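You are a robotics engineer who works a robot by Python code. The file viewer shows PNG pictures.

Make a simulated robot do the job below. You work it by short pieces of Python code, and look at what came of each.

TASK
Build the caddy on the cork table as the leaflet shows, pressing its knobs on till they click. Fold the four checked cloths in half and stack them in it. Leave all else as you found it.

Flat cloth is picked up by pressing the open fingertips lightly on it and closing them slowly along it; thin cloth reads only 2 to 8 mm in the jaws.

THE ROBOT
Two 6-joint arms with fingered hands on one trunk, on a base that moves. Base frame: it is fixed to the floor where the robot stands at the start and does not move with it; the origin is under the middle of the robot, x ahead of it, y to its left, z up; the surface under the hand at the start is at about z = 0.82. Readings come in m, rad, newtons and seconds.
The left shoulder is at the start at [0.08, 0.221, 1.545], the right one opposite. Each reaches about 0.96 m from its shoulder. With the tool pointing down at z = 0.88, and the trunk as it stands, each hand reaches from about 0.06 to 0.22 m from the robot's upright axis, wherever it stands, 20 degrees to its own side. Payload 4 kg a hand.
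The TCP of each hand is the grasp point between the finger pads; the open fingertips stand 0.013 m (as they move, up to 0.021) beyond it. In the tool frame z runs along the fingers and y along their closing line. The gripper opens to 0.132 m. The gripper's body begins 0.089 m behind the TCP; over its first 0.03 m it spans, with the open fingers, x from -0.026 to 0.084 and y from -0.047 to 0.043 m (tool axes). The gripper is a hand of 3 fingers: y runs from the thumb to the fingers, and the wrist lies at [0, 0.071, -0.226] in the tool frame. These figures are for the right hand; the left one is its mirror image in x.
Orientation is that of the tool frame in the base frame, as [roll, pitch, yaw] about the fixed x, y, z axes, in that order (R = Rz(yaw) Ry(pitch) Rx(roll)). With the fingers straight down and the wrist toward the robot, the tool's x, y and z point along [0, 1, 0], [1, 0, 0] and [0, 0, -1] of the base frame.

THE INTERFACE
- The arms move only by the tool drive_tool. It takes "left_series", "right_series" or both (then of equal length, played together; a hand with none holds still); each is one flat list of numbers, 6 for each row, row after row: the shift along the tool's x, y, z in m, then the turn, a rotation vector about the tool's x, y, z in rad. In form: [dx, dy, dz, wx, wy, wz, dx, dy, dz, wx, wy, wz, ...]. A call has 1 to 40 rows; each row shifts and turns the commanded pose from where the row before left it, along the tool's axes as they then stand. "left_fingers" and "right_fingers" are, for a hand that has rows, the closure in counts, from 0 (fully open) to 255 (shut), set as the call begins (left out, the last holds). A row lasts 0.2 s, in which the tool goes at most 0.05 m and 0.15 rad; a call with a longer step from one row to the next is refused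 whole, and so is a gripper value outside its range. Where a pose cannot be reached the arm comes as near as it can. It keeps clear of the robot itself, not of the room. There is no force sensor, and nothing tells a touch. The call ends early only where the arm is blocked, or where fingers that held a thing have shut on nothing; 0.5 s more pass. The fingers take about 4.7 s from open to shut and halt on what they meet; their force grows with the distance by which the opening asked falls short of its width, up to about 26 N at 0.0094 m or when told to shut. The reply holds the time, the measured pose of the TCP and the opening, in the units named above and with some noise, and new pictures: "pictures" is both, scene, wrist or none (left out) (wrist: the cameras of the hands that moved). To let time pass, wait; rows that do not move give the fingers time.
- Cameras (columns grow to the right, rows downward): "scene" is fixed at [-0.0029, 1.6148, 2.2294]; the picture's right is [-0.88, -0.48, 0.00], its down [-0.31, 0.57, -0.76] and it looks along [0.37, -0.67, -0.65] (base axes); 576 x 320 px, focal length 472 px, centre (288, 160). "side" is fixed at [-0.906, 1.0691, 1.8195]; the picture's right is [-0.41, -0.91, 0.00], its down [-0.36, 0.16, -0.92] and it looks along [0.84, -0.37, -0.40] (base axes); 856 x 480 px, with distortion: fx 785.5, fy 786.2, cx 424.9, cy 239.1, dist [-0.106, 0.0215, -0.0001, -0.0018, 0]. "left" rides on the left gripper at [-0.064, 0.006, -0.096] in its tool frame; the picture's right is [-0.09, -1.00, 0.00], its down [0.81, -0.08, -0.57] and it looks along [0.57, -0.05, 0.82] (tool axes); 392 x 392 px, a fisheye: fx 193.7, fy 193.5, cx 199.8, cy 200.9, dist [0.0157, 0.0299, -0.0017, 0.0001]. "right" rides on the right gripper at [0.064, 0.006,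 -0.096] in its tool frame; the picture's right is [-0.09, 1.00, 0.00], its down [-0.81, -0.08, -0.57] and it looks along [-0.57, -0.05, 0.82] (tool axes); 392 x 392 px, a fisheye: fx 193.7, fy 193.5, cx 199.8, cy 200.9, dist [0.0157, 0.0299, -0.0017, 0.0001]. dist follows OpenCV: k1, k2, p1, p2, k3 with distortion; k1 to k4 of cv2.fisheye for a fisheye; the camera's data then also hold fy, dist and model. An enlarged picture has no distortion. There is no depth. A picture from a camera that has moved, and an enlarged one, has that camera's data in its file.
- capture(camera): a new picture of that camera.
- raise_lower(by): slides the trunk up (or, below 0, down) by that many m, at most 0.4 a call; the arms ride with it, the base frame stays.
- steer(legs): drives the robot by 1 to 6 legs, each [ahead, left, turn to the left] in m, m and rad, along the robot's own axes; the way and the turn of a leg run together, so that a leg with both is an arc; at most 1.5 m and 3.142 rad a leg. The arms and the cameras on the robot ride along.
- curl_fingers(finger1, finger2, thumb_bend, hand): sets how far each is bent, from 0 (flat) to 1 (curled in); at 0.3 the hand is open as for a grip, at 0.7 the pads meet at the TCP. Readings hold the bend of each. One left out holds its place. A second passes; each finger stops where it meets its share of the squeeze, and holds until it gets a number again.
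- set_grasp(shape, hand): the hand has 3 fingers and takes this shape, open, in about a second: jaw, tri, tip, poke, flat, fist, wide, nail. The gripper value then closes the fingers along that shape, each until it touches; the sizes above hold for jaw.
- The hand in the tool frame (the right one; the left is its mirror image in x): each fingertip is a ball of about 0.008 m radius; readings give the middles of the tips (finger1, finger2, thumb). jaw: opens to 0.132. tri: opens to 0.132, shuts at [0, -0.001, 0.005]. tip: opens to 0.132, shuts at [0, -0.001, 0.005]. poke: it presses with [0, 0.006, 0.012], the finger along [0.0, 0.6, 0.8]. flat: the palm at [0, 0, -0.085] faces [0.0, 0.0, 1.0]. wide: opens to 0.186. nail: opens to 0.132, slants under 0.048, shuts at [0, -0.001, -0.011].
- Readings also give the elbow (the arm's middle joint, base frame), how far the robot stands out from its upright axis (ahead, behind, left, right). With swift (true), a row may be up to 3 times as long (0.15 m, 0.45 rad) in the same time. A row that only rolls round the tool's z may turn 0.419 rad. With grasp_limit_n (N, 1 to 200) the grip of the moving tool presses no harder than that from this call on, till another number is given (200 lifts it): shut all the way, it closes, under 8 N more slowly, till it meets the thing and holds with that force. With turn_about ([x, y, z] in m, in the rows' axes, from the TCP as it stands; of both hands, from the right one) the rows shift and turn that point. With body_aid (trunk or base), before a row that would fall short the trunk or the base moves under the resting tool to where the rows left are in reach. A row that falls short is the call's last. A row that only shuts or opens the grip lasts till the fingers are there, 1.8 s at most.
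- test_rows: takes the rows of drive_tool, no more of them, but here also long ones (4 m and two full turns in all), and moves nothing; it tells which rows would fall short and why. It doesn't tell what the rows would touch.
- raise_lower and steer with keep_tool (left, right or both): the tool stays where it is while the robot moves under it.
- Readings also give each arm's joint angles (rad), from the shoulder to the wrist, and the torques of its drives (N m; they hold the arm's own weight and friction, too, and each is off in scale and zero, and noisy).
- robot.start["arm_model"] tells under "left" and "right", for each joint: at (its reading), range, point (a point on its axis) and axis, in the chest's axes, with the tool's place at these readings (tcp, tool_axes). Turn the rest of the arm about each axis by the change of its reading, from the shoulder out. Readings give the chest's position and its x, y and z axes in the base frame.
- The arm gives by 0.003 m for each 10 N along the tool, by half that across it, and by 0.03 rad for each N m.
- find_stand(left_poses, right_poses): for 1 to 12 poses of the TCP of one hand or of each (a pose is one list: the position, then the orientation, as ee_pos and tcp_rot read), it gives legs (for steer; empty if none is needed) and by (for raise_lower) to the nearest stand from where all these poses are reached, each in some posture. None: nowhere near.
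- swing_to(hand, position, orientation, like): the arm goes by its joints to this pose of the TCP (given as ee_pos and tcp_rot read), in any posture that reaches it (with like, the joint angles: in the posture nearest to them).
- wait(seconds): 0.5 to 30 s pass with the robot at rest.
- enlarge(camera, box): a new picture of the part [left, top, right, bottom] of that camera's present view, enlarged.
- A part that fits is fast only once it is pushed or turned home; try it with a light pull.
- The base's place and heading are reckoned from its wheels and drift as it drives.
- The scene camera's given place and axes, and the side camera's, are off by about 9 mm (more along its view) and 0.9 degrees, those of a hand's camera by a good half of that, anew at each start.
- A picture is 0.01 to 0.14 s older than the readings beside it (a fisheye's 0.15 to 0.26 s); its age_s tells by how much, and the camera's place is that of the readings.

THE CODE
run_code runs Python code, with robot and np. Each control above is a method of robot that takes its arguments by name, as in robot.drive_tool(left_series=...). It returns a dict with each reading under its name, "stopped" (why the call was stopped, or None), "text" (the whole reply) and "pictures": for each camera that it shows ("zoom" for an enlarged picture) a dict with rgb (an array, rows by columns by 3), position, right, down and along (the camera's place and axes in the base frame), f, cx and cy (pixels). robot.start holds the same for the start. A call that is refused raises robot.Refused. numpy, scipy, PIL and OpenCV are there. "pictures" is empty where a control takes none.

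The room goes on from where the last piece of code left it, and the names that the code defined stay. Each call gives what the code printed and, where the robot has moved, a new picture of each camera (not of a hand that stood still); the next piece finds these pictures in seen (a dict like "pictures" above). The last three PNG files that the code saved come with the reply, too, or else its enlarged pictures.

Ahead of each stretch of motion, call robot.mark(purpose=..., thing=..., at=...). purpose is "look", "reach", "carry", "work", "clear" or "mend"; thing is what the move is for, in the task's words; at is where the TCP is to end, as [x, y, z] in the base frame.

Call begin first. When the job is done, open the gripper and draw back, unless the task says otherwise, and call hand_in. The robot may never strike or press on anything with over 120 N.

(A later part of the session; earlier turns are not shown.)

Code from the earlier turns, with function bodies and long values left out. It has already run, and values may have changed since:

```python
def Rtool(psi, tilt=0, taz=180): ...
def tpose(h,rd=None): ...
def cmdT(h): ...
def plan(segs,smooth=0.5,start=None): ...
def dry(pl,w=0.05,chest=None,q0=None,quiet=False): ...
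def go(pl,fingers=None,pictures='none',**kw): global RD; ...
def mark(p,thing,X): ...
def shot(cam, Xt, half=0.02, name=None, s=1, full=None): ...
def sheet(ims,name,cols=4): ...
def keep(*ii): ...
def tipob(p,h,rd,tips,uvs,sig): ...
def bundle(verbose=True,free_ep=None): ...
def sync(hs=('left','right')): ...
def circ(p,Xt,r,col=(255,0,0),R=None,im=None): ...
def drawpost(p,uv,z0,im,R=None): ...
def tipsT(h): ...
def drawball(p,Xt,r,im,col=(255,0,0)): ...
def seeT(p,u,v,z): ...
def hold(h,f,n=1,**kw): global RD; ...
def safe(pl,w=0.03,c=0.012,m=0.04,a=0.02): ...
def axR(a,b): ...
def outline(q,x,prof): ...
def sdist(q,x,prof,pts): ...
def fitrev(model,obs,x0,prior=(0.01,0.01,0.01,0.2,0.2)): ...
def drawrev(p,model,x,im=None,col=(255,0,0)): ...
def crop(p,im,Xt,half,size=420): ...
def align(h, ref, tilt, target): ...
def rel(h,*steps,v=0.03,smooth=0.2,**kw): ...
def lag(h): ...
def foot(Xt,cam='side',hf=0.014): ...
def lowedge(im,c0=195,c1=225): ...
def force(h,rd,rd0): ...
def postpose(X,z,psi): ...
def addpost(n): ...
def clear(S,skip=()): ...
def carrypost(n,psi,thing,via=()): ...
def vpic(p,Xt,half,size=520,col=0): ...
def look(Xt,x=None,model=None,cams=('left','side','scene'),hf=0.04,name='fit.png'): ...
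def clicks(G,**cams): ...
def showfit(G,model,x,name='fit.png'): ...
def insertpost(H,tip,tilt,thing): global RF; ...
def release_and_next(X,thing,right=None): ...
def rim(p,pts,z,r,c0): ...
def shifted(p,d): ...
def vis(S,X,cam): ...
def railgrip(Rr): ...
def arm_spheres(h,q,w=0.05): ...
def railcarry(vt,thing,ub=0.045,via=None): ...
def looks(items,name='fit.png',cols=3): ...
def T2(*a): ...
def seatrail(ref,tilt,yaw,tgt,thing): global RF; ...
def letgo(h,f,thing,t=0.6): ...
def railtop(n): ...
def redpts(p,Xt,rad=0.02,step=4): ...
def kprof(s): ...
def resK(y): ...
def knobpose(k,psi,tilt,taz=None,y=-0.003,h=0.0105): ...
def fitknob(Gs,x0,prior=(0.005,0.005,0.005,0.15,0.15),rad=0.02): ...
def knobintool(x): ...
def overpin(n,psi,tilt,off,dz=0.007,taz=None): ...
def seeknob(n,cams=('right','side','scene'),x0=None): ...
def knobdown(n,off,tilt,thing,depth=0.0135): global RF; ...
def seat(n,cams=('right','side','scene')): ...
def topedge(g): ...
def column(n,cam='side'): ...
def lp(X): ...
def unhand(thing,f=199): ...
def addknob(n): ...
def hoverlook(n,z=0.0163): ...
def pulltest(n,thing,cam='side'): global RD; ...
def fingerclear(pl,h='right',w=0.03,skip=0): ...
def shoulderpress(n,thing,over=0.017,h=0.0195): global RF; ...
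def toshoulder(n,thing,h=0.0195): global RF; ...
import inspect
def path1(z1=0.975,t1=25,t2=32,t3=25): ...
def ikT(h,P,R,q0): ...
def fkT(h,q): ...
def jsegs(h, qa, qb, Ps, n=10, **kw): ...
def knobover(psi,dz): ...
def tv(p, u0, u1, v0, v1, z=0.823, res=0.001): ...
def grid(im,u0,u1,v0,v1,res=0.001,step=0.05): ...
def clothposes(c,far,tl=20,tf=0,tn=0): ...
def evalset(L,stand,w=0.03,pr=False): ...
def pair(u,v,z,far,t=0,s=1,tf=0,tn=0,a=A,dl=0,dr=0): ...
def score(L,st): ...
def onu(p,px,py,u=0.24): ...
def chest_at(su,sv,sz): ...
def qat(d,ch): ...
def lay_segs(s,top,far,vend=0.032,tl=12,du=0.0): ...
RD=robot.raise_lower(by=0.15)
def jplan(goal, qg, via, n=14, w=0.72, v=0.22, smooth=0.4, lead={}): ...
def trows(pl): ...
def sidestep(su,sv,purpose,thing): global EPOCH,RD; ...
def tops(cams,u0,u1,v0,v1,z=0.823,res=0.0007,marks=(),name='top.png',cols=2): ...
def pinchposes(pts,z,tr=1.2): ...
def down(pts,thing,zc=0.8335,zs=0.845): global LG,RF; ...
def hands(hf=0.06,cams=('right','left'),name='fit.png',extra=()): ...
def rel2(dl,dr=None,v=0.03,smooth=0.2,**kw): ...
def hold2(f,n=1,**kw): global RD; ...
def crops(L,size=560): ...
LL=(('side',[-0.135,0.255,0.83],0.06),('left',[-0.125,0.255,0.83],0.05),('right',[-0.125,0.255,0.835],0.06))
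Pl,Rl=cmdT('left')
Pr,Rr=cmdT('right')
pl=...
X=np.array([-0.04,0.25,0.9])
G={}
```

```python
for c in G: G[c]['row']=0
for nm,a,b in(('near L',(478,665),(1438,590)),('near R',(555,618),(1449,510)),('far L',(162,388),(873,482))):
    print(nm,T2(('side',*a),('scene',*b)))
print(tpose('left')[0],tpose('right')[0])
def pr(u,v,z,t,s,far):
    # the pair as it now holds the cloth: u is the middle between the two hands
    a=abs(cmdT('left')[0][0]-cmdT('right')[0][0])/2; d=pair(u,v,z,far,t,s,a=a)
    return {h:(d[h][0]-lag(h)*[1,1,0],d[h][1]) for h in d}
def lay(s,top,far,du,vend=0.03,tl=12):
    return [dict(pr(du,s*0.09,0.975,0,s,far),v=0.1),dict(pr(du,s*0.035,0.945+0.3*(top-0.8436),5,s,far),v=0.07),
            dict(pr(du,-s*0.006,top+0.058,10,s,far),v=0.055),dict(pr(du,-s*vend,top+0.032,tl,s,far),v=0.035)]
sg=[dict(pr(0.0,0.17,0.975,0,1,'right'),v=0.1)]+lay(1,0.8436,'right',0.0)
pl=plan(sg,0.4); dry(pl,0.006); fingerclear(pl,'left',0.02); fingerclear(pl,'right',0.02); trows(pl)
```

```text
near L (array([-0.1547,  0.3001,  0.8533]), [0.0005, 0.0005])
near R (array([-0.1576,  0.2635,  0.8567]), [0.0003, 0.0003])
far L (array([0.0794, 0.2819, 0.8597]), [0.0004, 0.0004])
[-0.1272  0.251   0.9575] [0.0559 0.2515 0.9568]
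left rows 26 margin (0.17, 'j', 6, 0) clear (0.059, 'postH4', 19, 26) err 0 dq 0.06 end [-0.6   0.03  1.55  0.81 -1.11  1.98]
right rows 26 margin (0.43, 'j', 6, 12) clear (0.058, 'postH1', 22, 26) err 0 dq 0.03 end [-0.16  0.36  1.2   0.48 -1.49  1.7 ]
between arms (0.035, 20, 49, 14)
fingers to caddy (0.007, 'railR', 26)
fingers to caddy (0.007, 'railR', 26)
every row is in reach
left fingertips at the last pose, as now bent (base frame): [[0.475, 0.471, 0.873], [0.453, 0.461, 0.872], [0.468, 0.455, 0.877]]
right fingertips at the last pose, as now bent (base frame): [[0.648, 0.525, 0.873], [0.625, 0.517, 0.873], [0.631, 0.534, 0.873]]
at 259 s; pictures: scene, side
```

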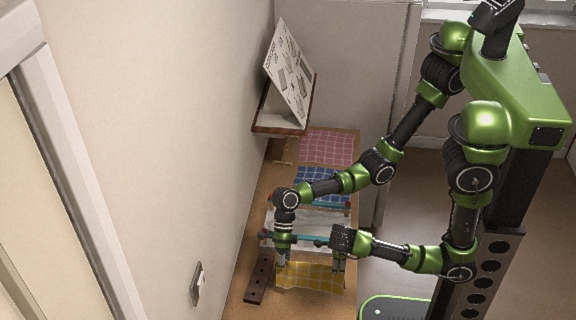

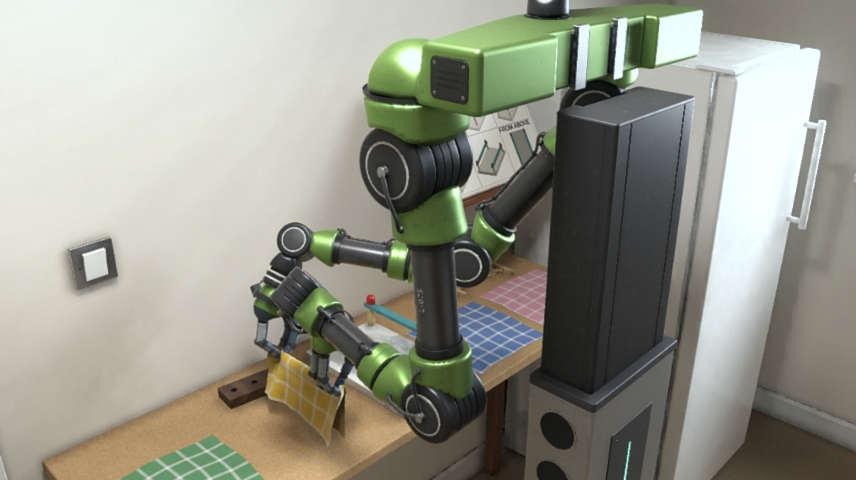

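```python
SG=[dict(pr(0.002,0.17,0.975,0,1,'right'),v=0.1)]+lay(1,0.8436,'right',0.002)
pl=plan(SG[:-1],0.4)
if safe(pl,0.006):
    mark('carry','yellow cloth',SG[-1]['right'][0]); go(pl)
def caddy(f=0.19,z=0.87):
    sheet(crops((('side',[0,0,z],f),('scene',[0,0,z],f)),780),'fit.png',2)
caddy()
```

```text
left rows 21 margin (0.17, 'j', 6, 0) clear (0.07, 'postH3', 18, 21) err 0 dq 0.06 end [-0.56  0.    1.66  0.76 -1.22  2.03]
right rows 21 margin (0.43, 'j', 6, 13) clear (0.061, 'wall', 22, 7) err 0 dq 0.03 end [-0.19  0.37  1.26  0.51 -1.53  1.76]
between arms (0.035, 20, 49, 14)
left T [-0.0891 -0.0076  0.9032] off cmd mm [ 0.5 -2.6  1.6] deg [-0.12  0.17 -0.06] w 0.006 tq [0.68, 8.81, 0.08, 6.57, 0.61, 0.21, 0.18]
right T [ 0.0913 -0.0073  0.9015] off cmd mm [ 0.9  0.2 -0.1] deg [-0.18  0.17 -0.2 ] w 0.0056 tq [-1.73, 17.29, -0.38, 5.83, 0.23, 0.41, 0.12]
at 264 s; pictures: scene, right, left, side, fit.png
```

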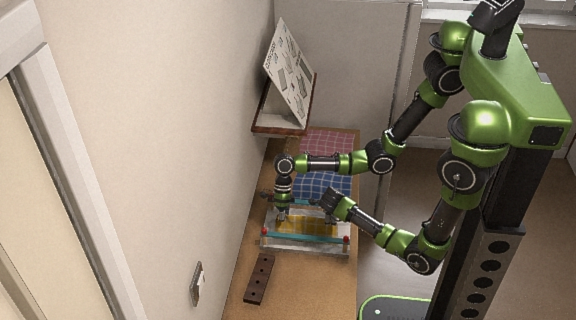

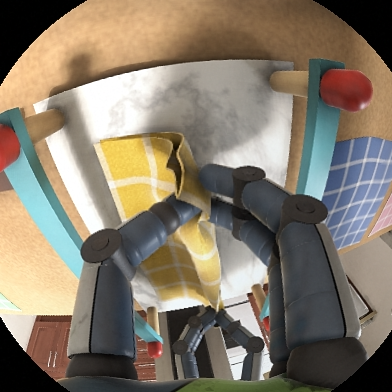

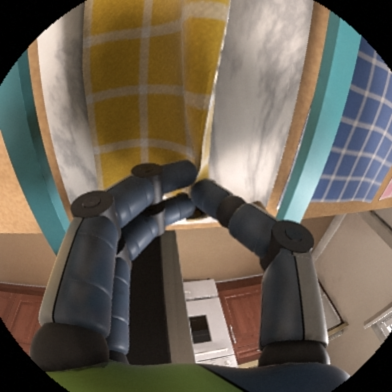

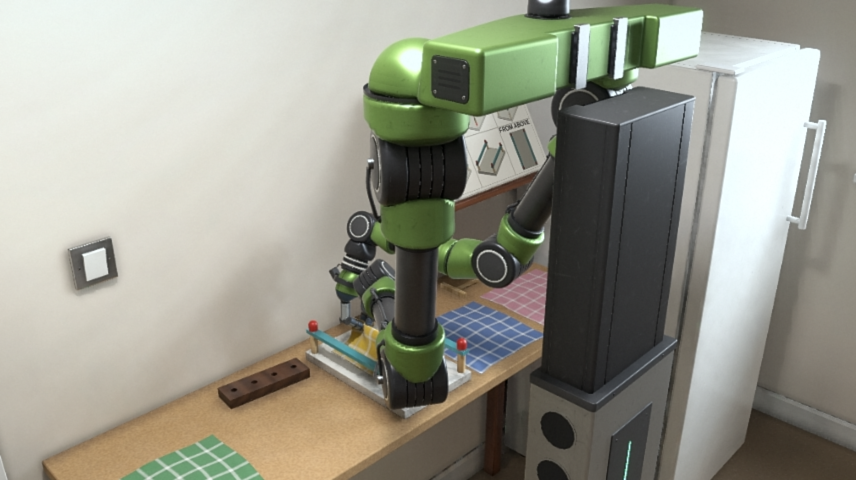

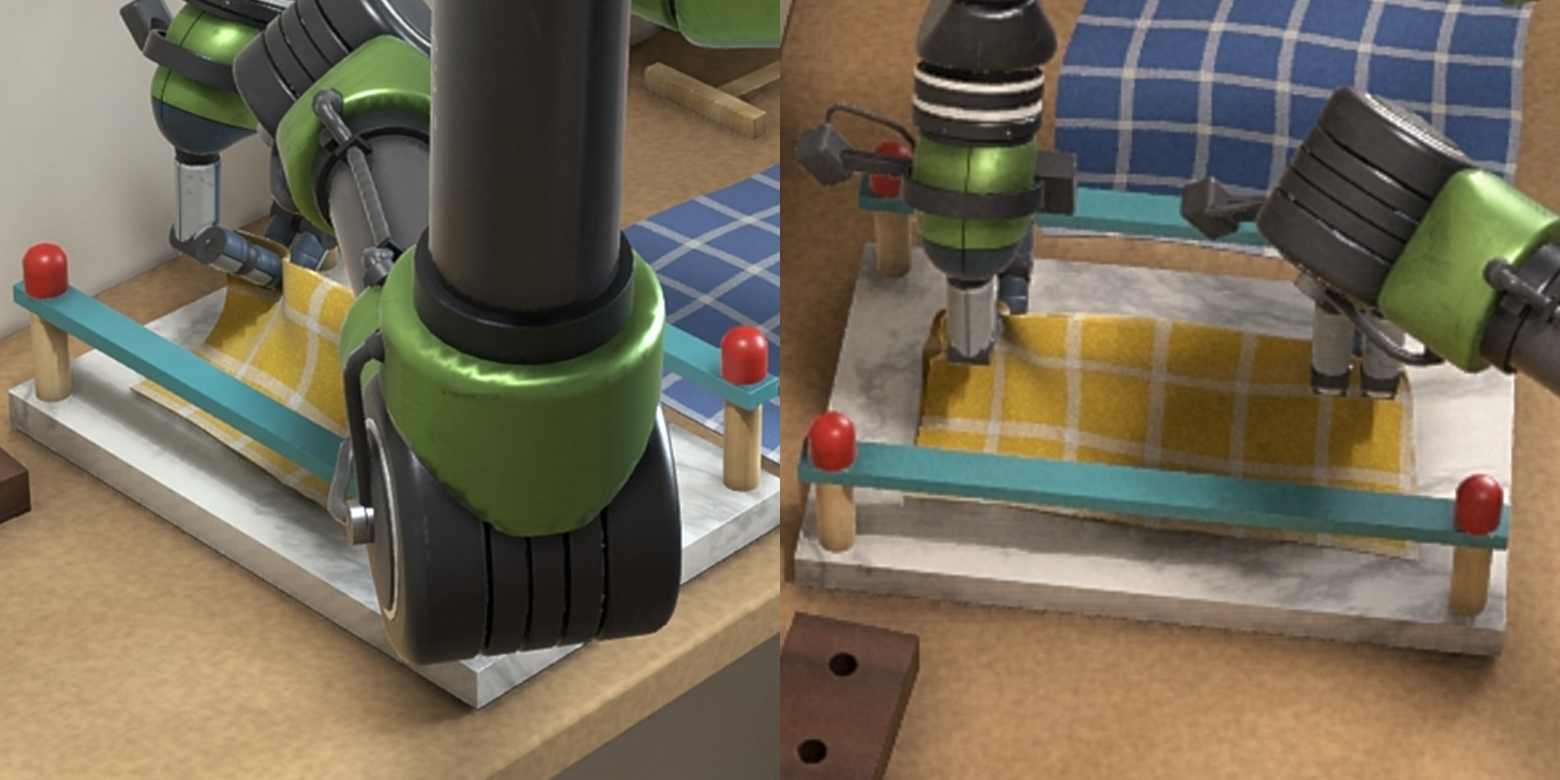

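```python
pl=plan([dict(pr(0.002,-0.024,0.8436+0.043,13,1,'right'),v=0.04),dict(pr(0.002,-0.035,0.8436+0.027,14,1,'right'),v=0.03)],0.3)
fc=min(fingerclear(pl,'left',0.022),fingerclear(pl,'right',0.022))
if fc>0.002 and safe(pl,0.006):
    mark('carry','yellow cloth',pl['right'][-1][0]); go(pl)
sheet(crops((('side',[0,0,0.87],0.19),('scene',[0,0,0.87],0.19),('right',[0.1,0.0,0.86],0.1),('left',[-0.08,0,0.86],0.1)),700),'fit.png',2)
```

```text
fingers to caddy (0.003, 'railR', 8)
fingers to caddy (0.002, 'railR', 8)
at 264 s; pictures: fit.png
```

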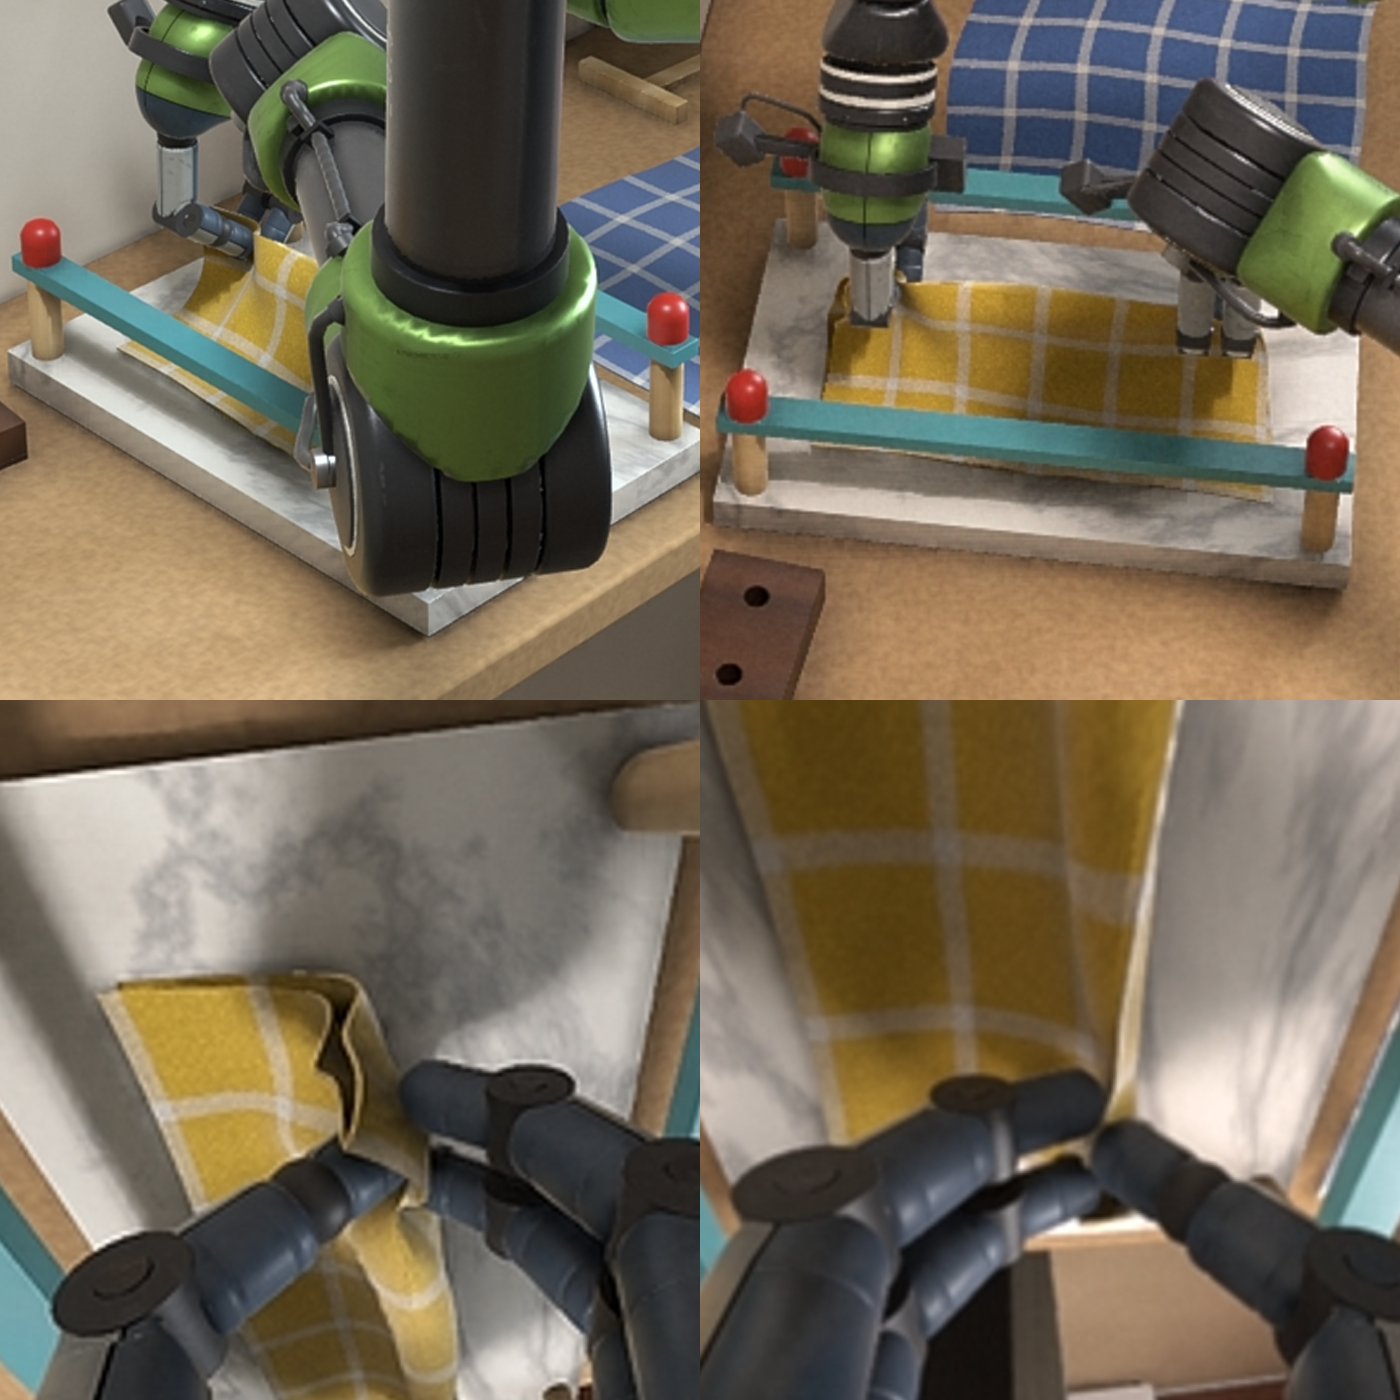

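```python
pl=plan([dict(pr(0.002,-0.023,0.8436+0.045,13,1,'right'),v=0.04),dict(pr(0.002,-0.033,0.8436+0.030,15,1,'right'),v=0.03)],0.3)
fc=min(fingerclear(pl,'left',0.022),fingerclear(pl,'right',0.022))
if fc>0.003 and safe(pl,0.006):
    mark('carry','yellow cloth',pl['right'][-1][0]); go(pl)
def four(name='fit.png',s=1): sheet(crops((('side',[0,0,0.87],0.19),('scene',[0,0,0.87],0.19),('right',[s*0.09,0.0,0.86],0.1),('left',[-s*0.09,0,0.86],0.1)),700),name,2)
four()
```

```text
fingers to caddy (0.007, 'railR', 8)
fingers to caddy (0.006, 'railR', 8)
left rows 8 margin (0.79, 'j', 6, 0) clear (0.059, 'postH3', 18, 8) err 0 dq 0.02 end [-0.57  0.02  1.53  0.88 -1.1   1.91]
right rows 8 margin (0.48, 'j', 6, 0) clear (0.059, 'postH1', 22, 8) err 0 dq 0.02 end [-0.18  0.37  1.17  0.43 -1.48  1.72]
between arms (0.039, 20, 49, 0)
left T [-0.0886 -0.032   0.8756] off cmd mm [-0.2 -1.6  2. ] deg [ 0.01  0.46 -0.06] w 0.006 tq [0.35, 9.75, -1.15, 6.58, 0.8, 0.25, 0.12]
right T [ 0.0919 -0.0322  0.8733] off cmd mm [ 0.9  1.  -0.3] deg [ 0.01 -0.   -0.15] w 0.0056 tq [-0.95, 17.54, -0.33, 5.45, 0.05, 0.44, 0.06]
at 266 s; pictures: scene, right, left, side, fit.png
```

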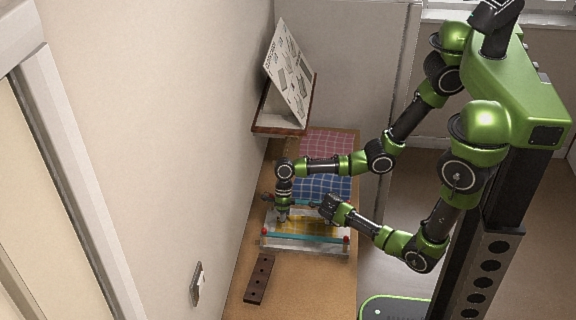

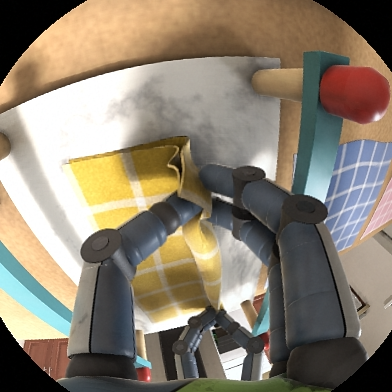

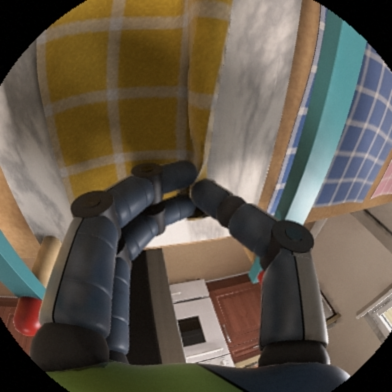

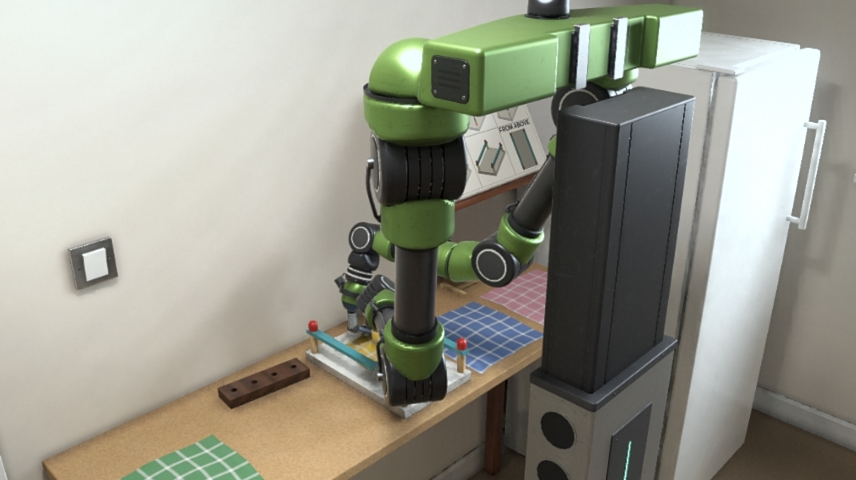

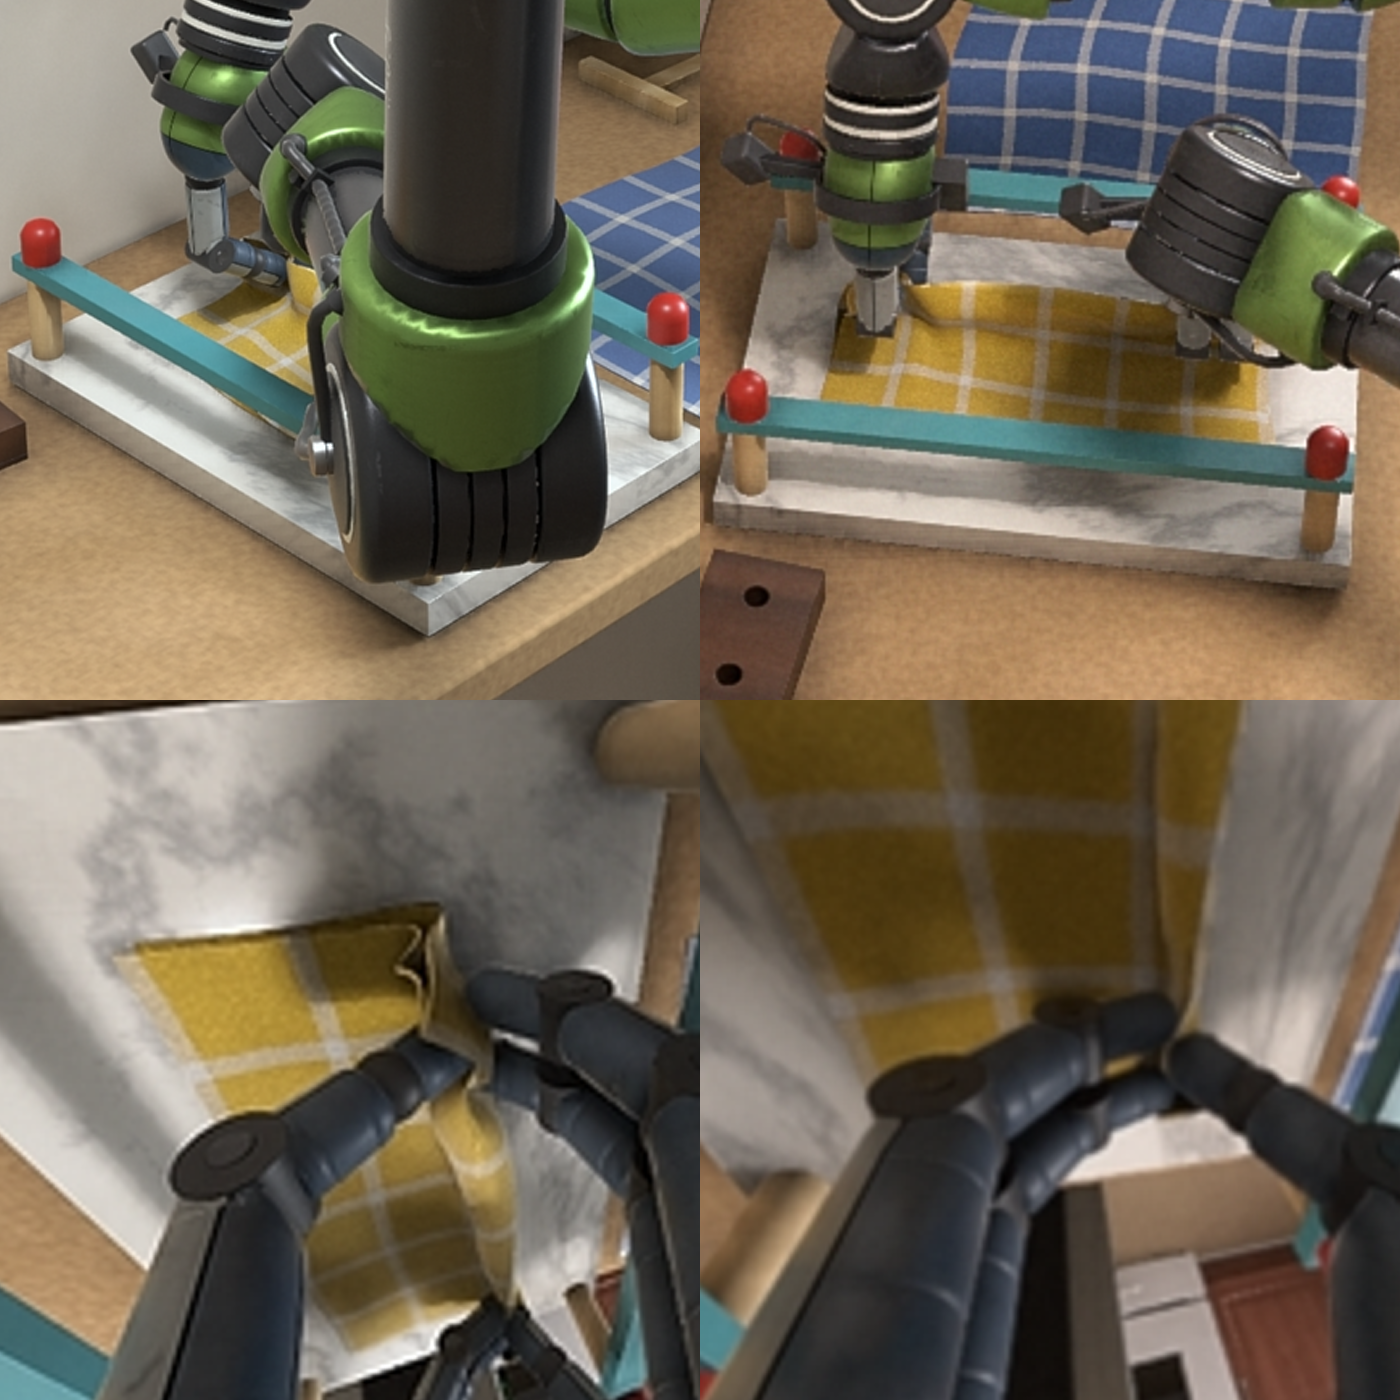

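```python
mark('clear','yellow cloth',cmdT('right')[0]); hold2(215); four()
```

```text
left T [-0.0889 -0.0319  0.8752] off cmd mm [-0.5 -1.5  1.6] deg [ 0.01  0.46 -0.06] w 0.0192 tq [-0.51, 9.66, -0.63, 6.79, 0.66, 0.34, 0.13]
right T [ 0.0921 -0.0323  0.8735] off cmd mm [ 1.1  0.9 -0.1] deg [ 0.01 -0.   -0.15] w 0.0214 tq [-1.14, 17.1, -0.3, 5.47, 0.12, 0.3, 0.12]
[[-0.0114, 0.0182, 0.0052], [0.012, 0.0175, 0.0067], [0.0, -0.0188, 0.004]] [[0.0124, 0.0181, 0.0048], [-0.0124, 0.0175, 0.0055], [-0.0004, -0.0197, 0.004]] 267.4
at 267 s; pictures: scene, right, left, side, fit.png
```

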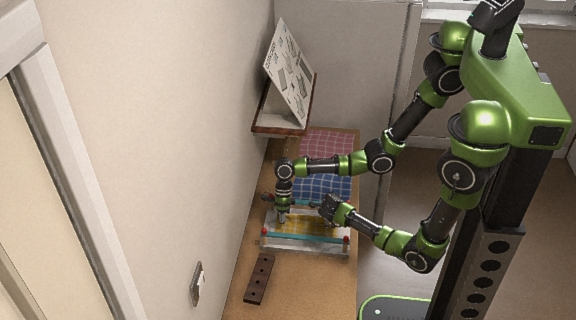

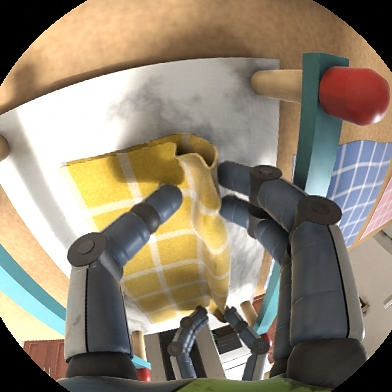

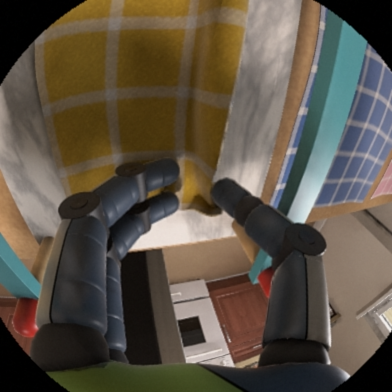

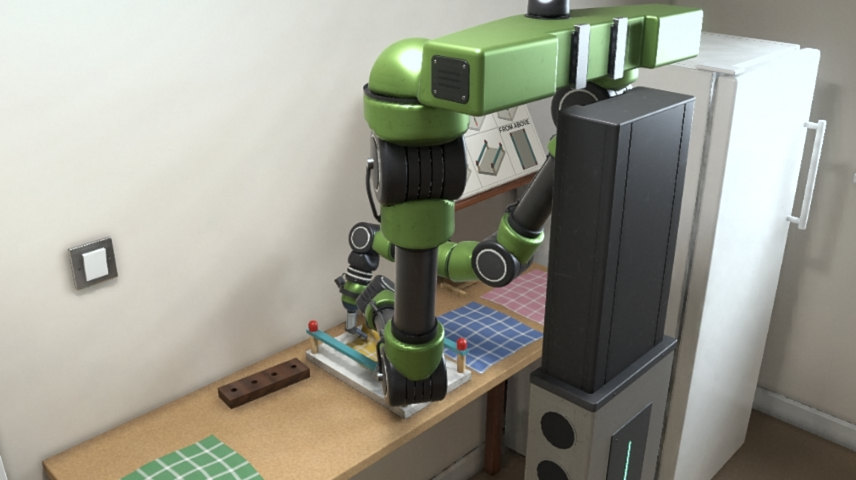

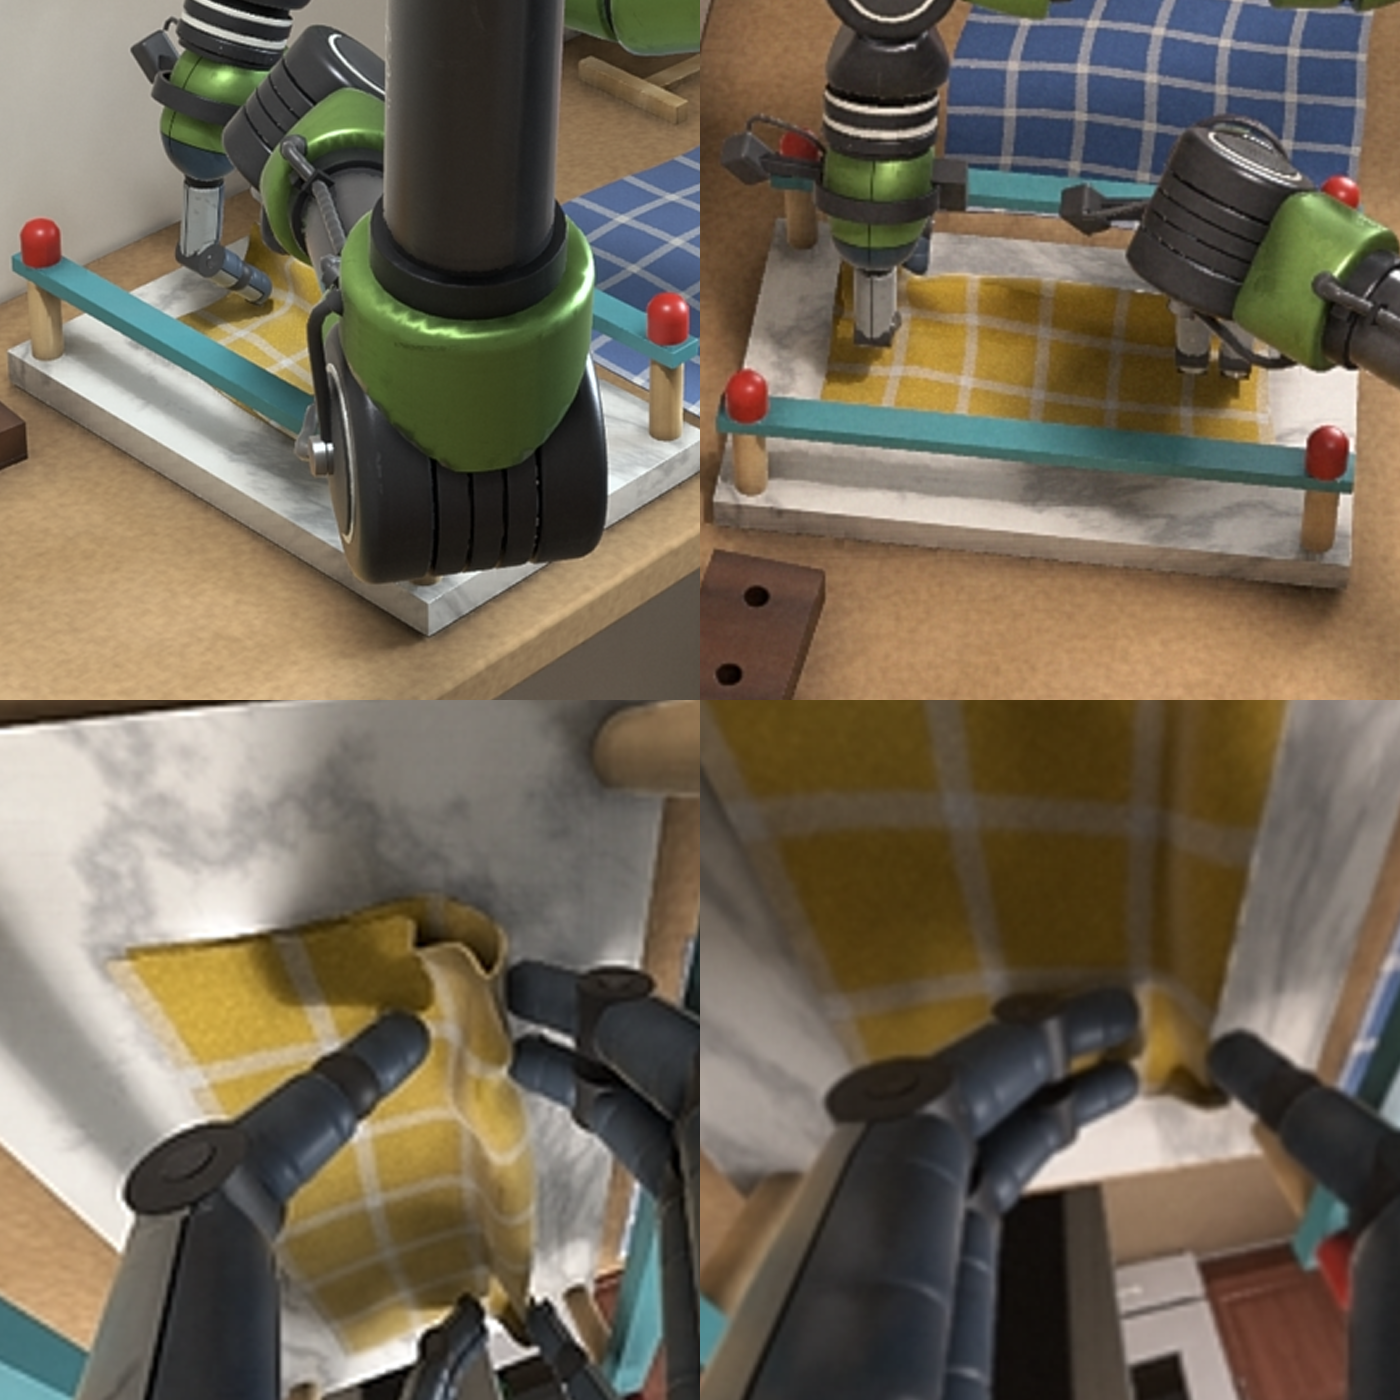

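```python
pl=plan([dict(pr(0.002,-0.037,0.905,13,1,'right'),v=0.05),dict(pr(0.0,-0.01,0.965,3,1,'right'),v=0.1)],0.3)
fc=min(fingerclear(pl,'left',0.022),fingerclear(pl,'right',0.022))
if fc>0.002 and safe(pl,0.022):
    mark('clear','yellow cloth',pl['right'][-1][0]); go(pl)
four(); tops(('right','left','scene'),-0.19,0.19,-0.13,0.13,z=0.848,res=0.0005,cols=3)
```

```text
fingers to caddy (0.007, 'railR', 0)
fingers to caddy (0.005, 'railR', 2)
left rows 8 margin (0.59, 'j', 6, 8) clear (0.059, 'postH3', 18, 0) err 0 dq 0.08 end [-0.62  0.07  1.81  0.6  -1.41  2.24]
right rows 8 margin (0.33, 'j', 6, 8) clear (0.059, 'postH1', 22, 0) err 0 dq 0.05 end [-0.13  0.35  1.45  0.64 -1.68  1.81]
between arms (0.016, 20, 50, 8)
NOT RUN
at 267 s; pictures: fit.png, top.png
```

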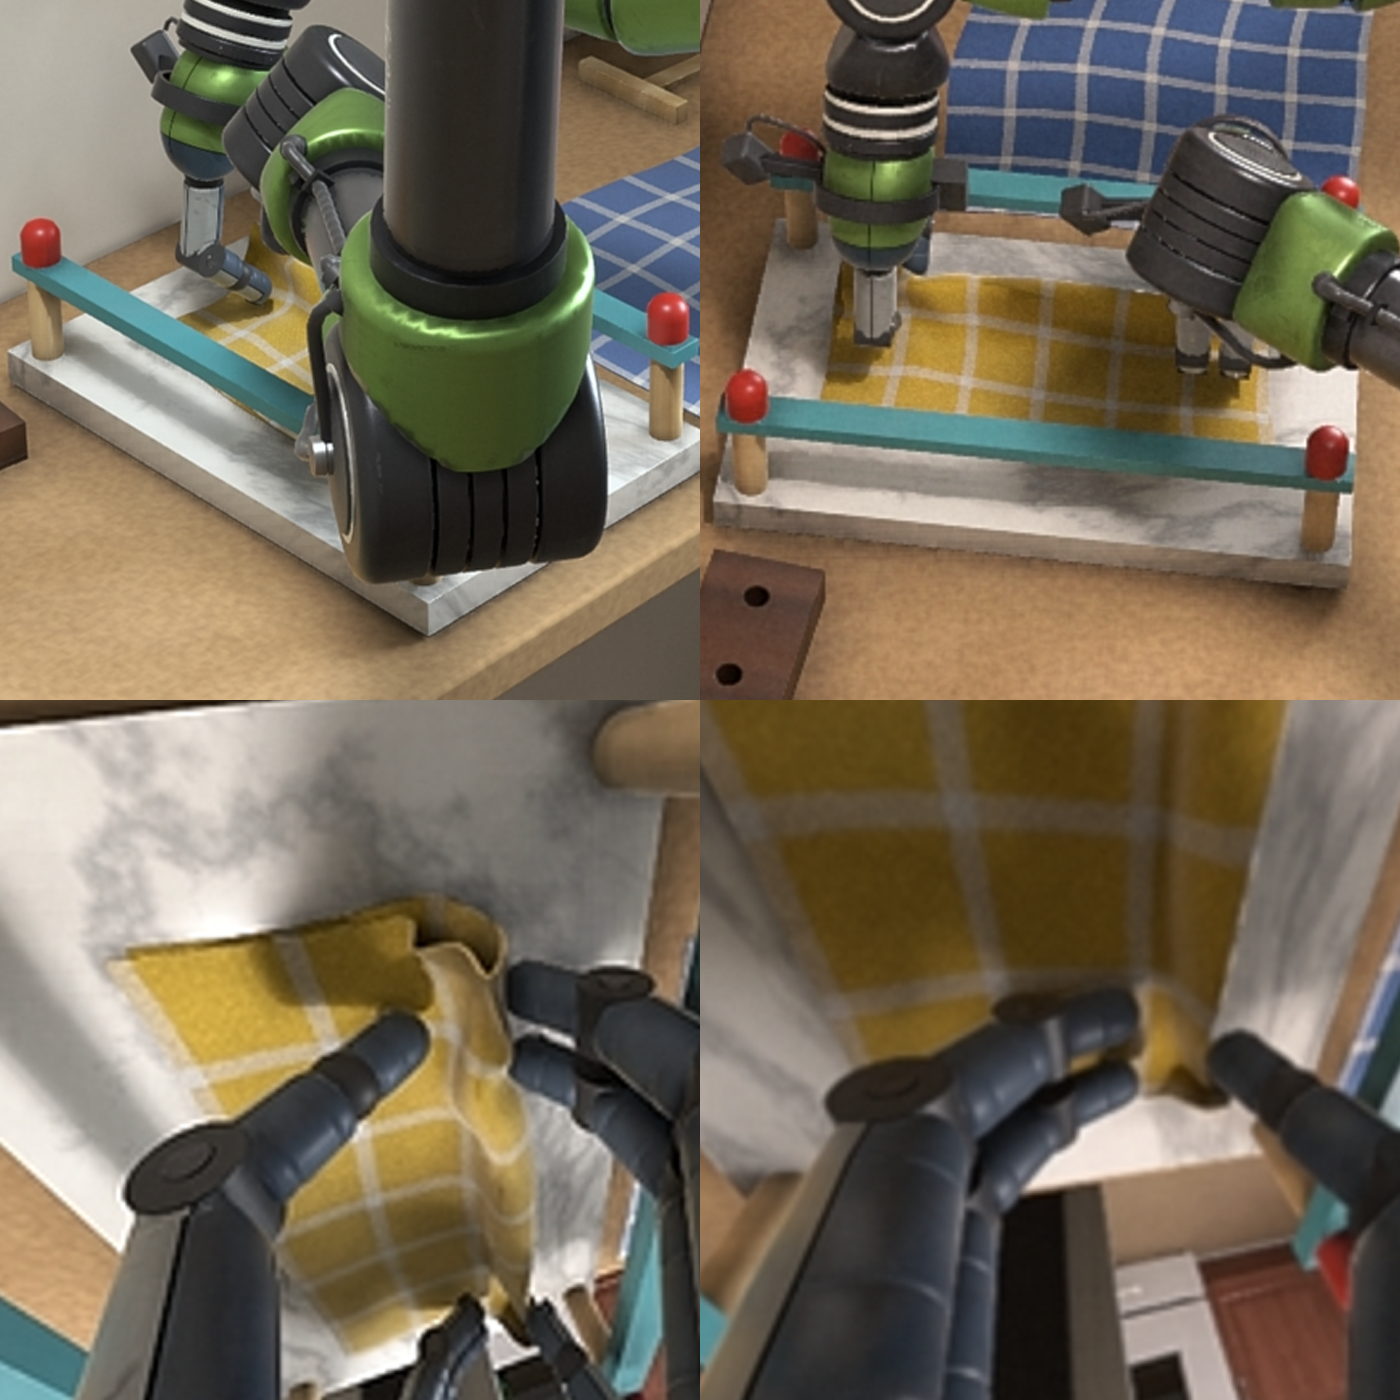

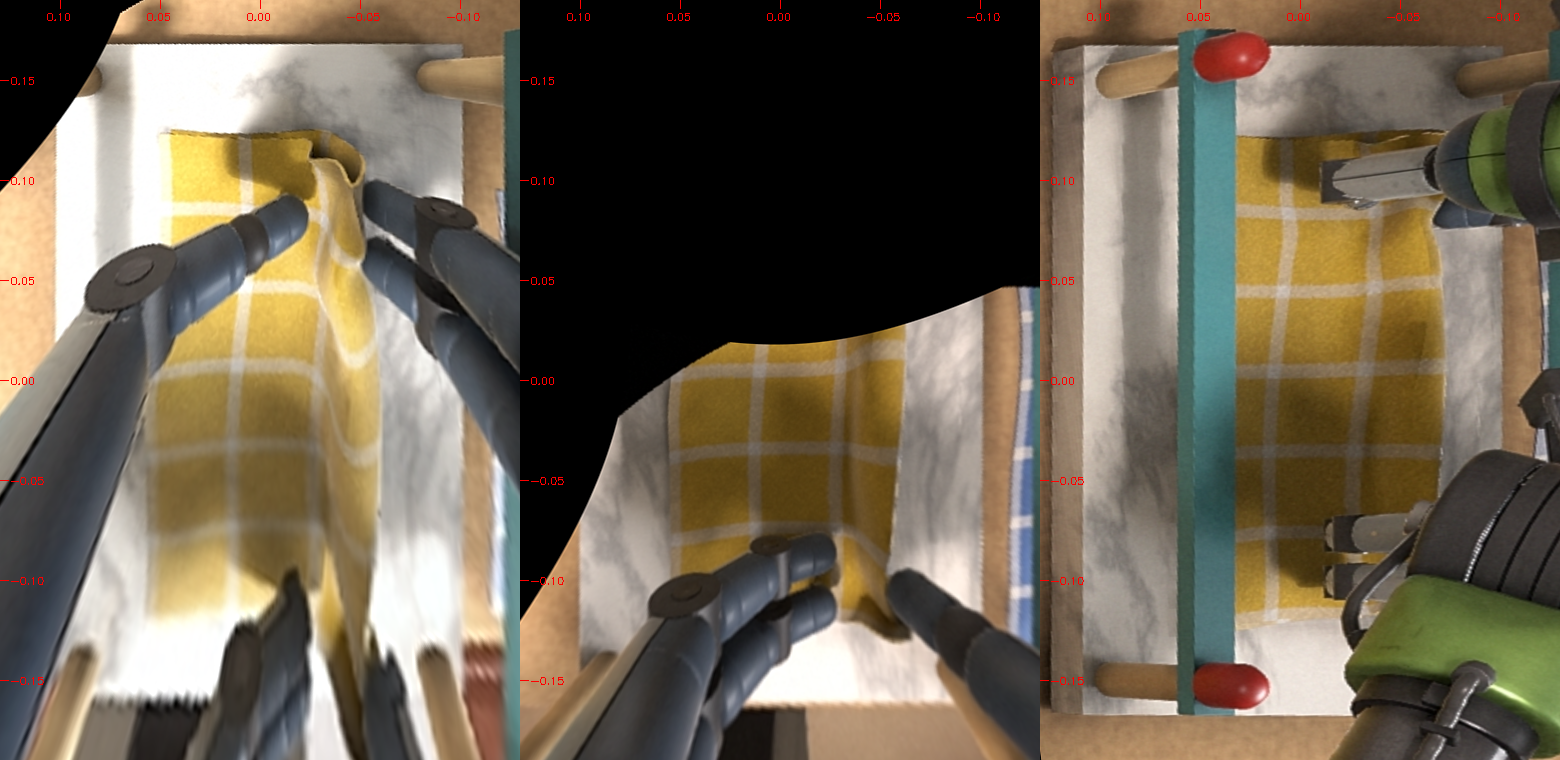

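```python
pl=plan([dict(pr(0.002,-0.036,0.905,13,1,'right'),v=0.05),dict(pr(0.0,0.02,0.95,5,1,'right'),v=0.1)],0.3)
fc=min(fingerclear(pl,'left',0.022),fingerclear(pl,'right',0.022))
if fc>0.002 and safe(pl,0.022):
    mark('clear','yellow cloth',pl['right'][-1][0]); go(pl)
    four(); tops(('right','left','scene'),-0.19,0.19,-0.13,0.13,z=0.848,res=0.0005,cols=3)
```

```text
fingers to caddy (0.007, 'railR', 0)
fingers to caddy (0.005, 'railR', 2)
left rows 9 margin (0.6, 'j', 6, 9) clear (0.059, 'postH3', 18, 0) err 0 dq 0.06 end [-0.54  0.    1.83  0.66 -1.4   2.15]
right rows 9 margin (0.4, 'j', 6, 8) clear (0.059, 'postH1', 22, 0) err 0 dq 0.03 end [-0.2   0.37  1.39  0.6  -1.61  1.84]
between arms (0.029, 20, 49, 6)
left T [-0.0889  0.0203  0.9518] off cmd mm [ 0.3 -1.2  1.8] deg [-0.19  0.29  0.  ] w 0.0194 tq [0.53, 8.55, -0.51, 6.74, 0.27, 0.28, 0.13]
right T [0.0898 0.0202 0.9501] off cmd mm [1.1 1.1 0.1] deg [-0.3   0.29 -0.2 ] w 0.0216 tq [-0.83, 17.45, -0.35, 5.36, 0.37, 0.27, 0.12]
at 270 s; pictures: scene, right, left, side, fit.png, top.png
```

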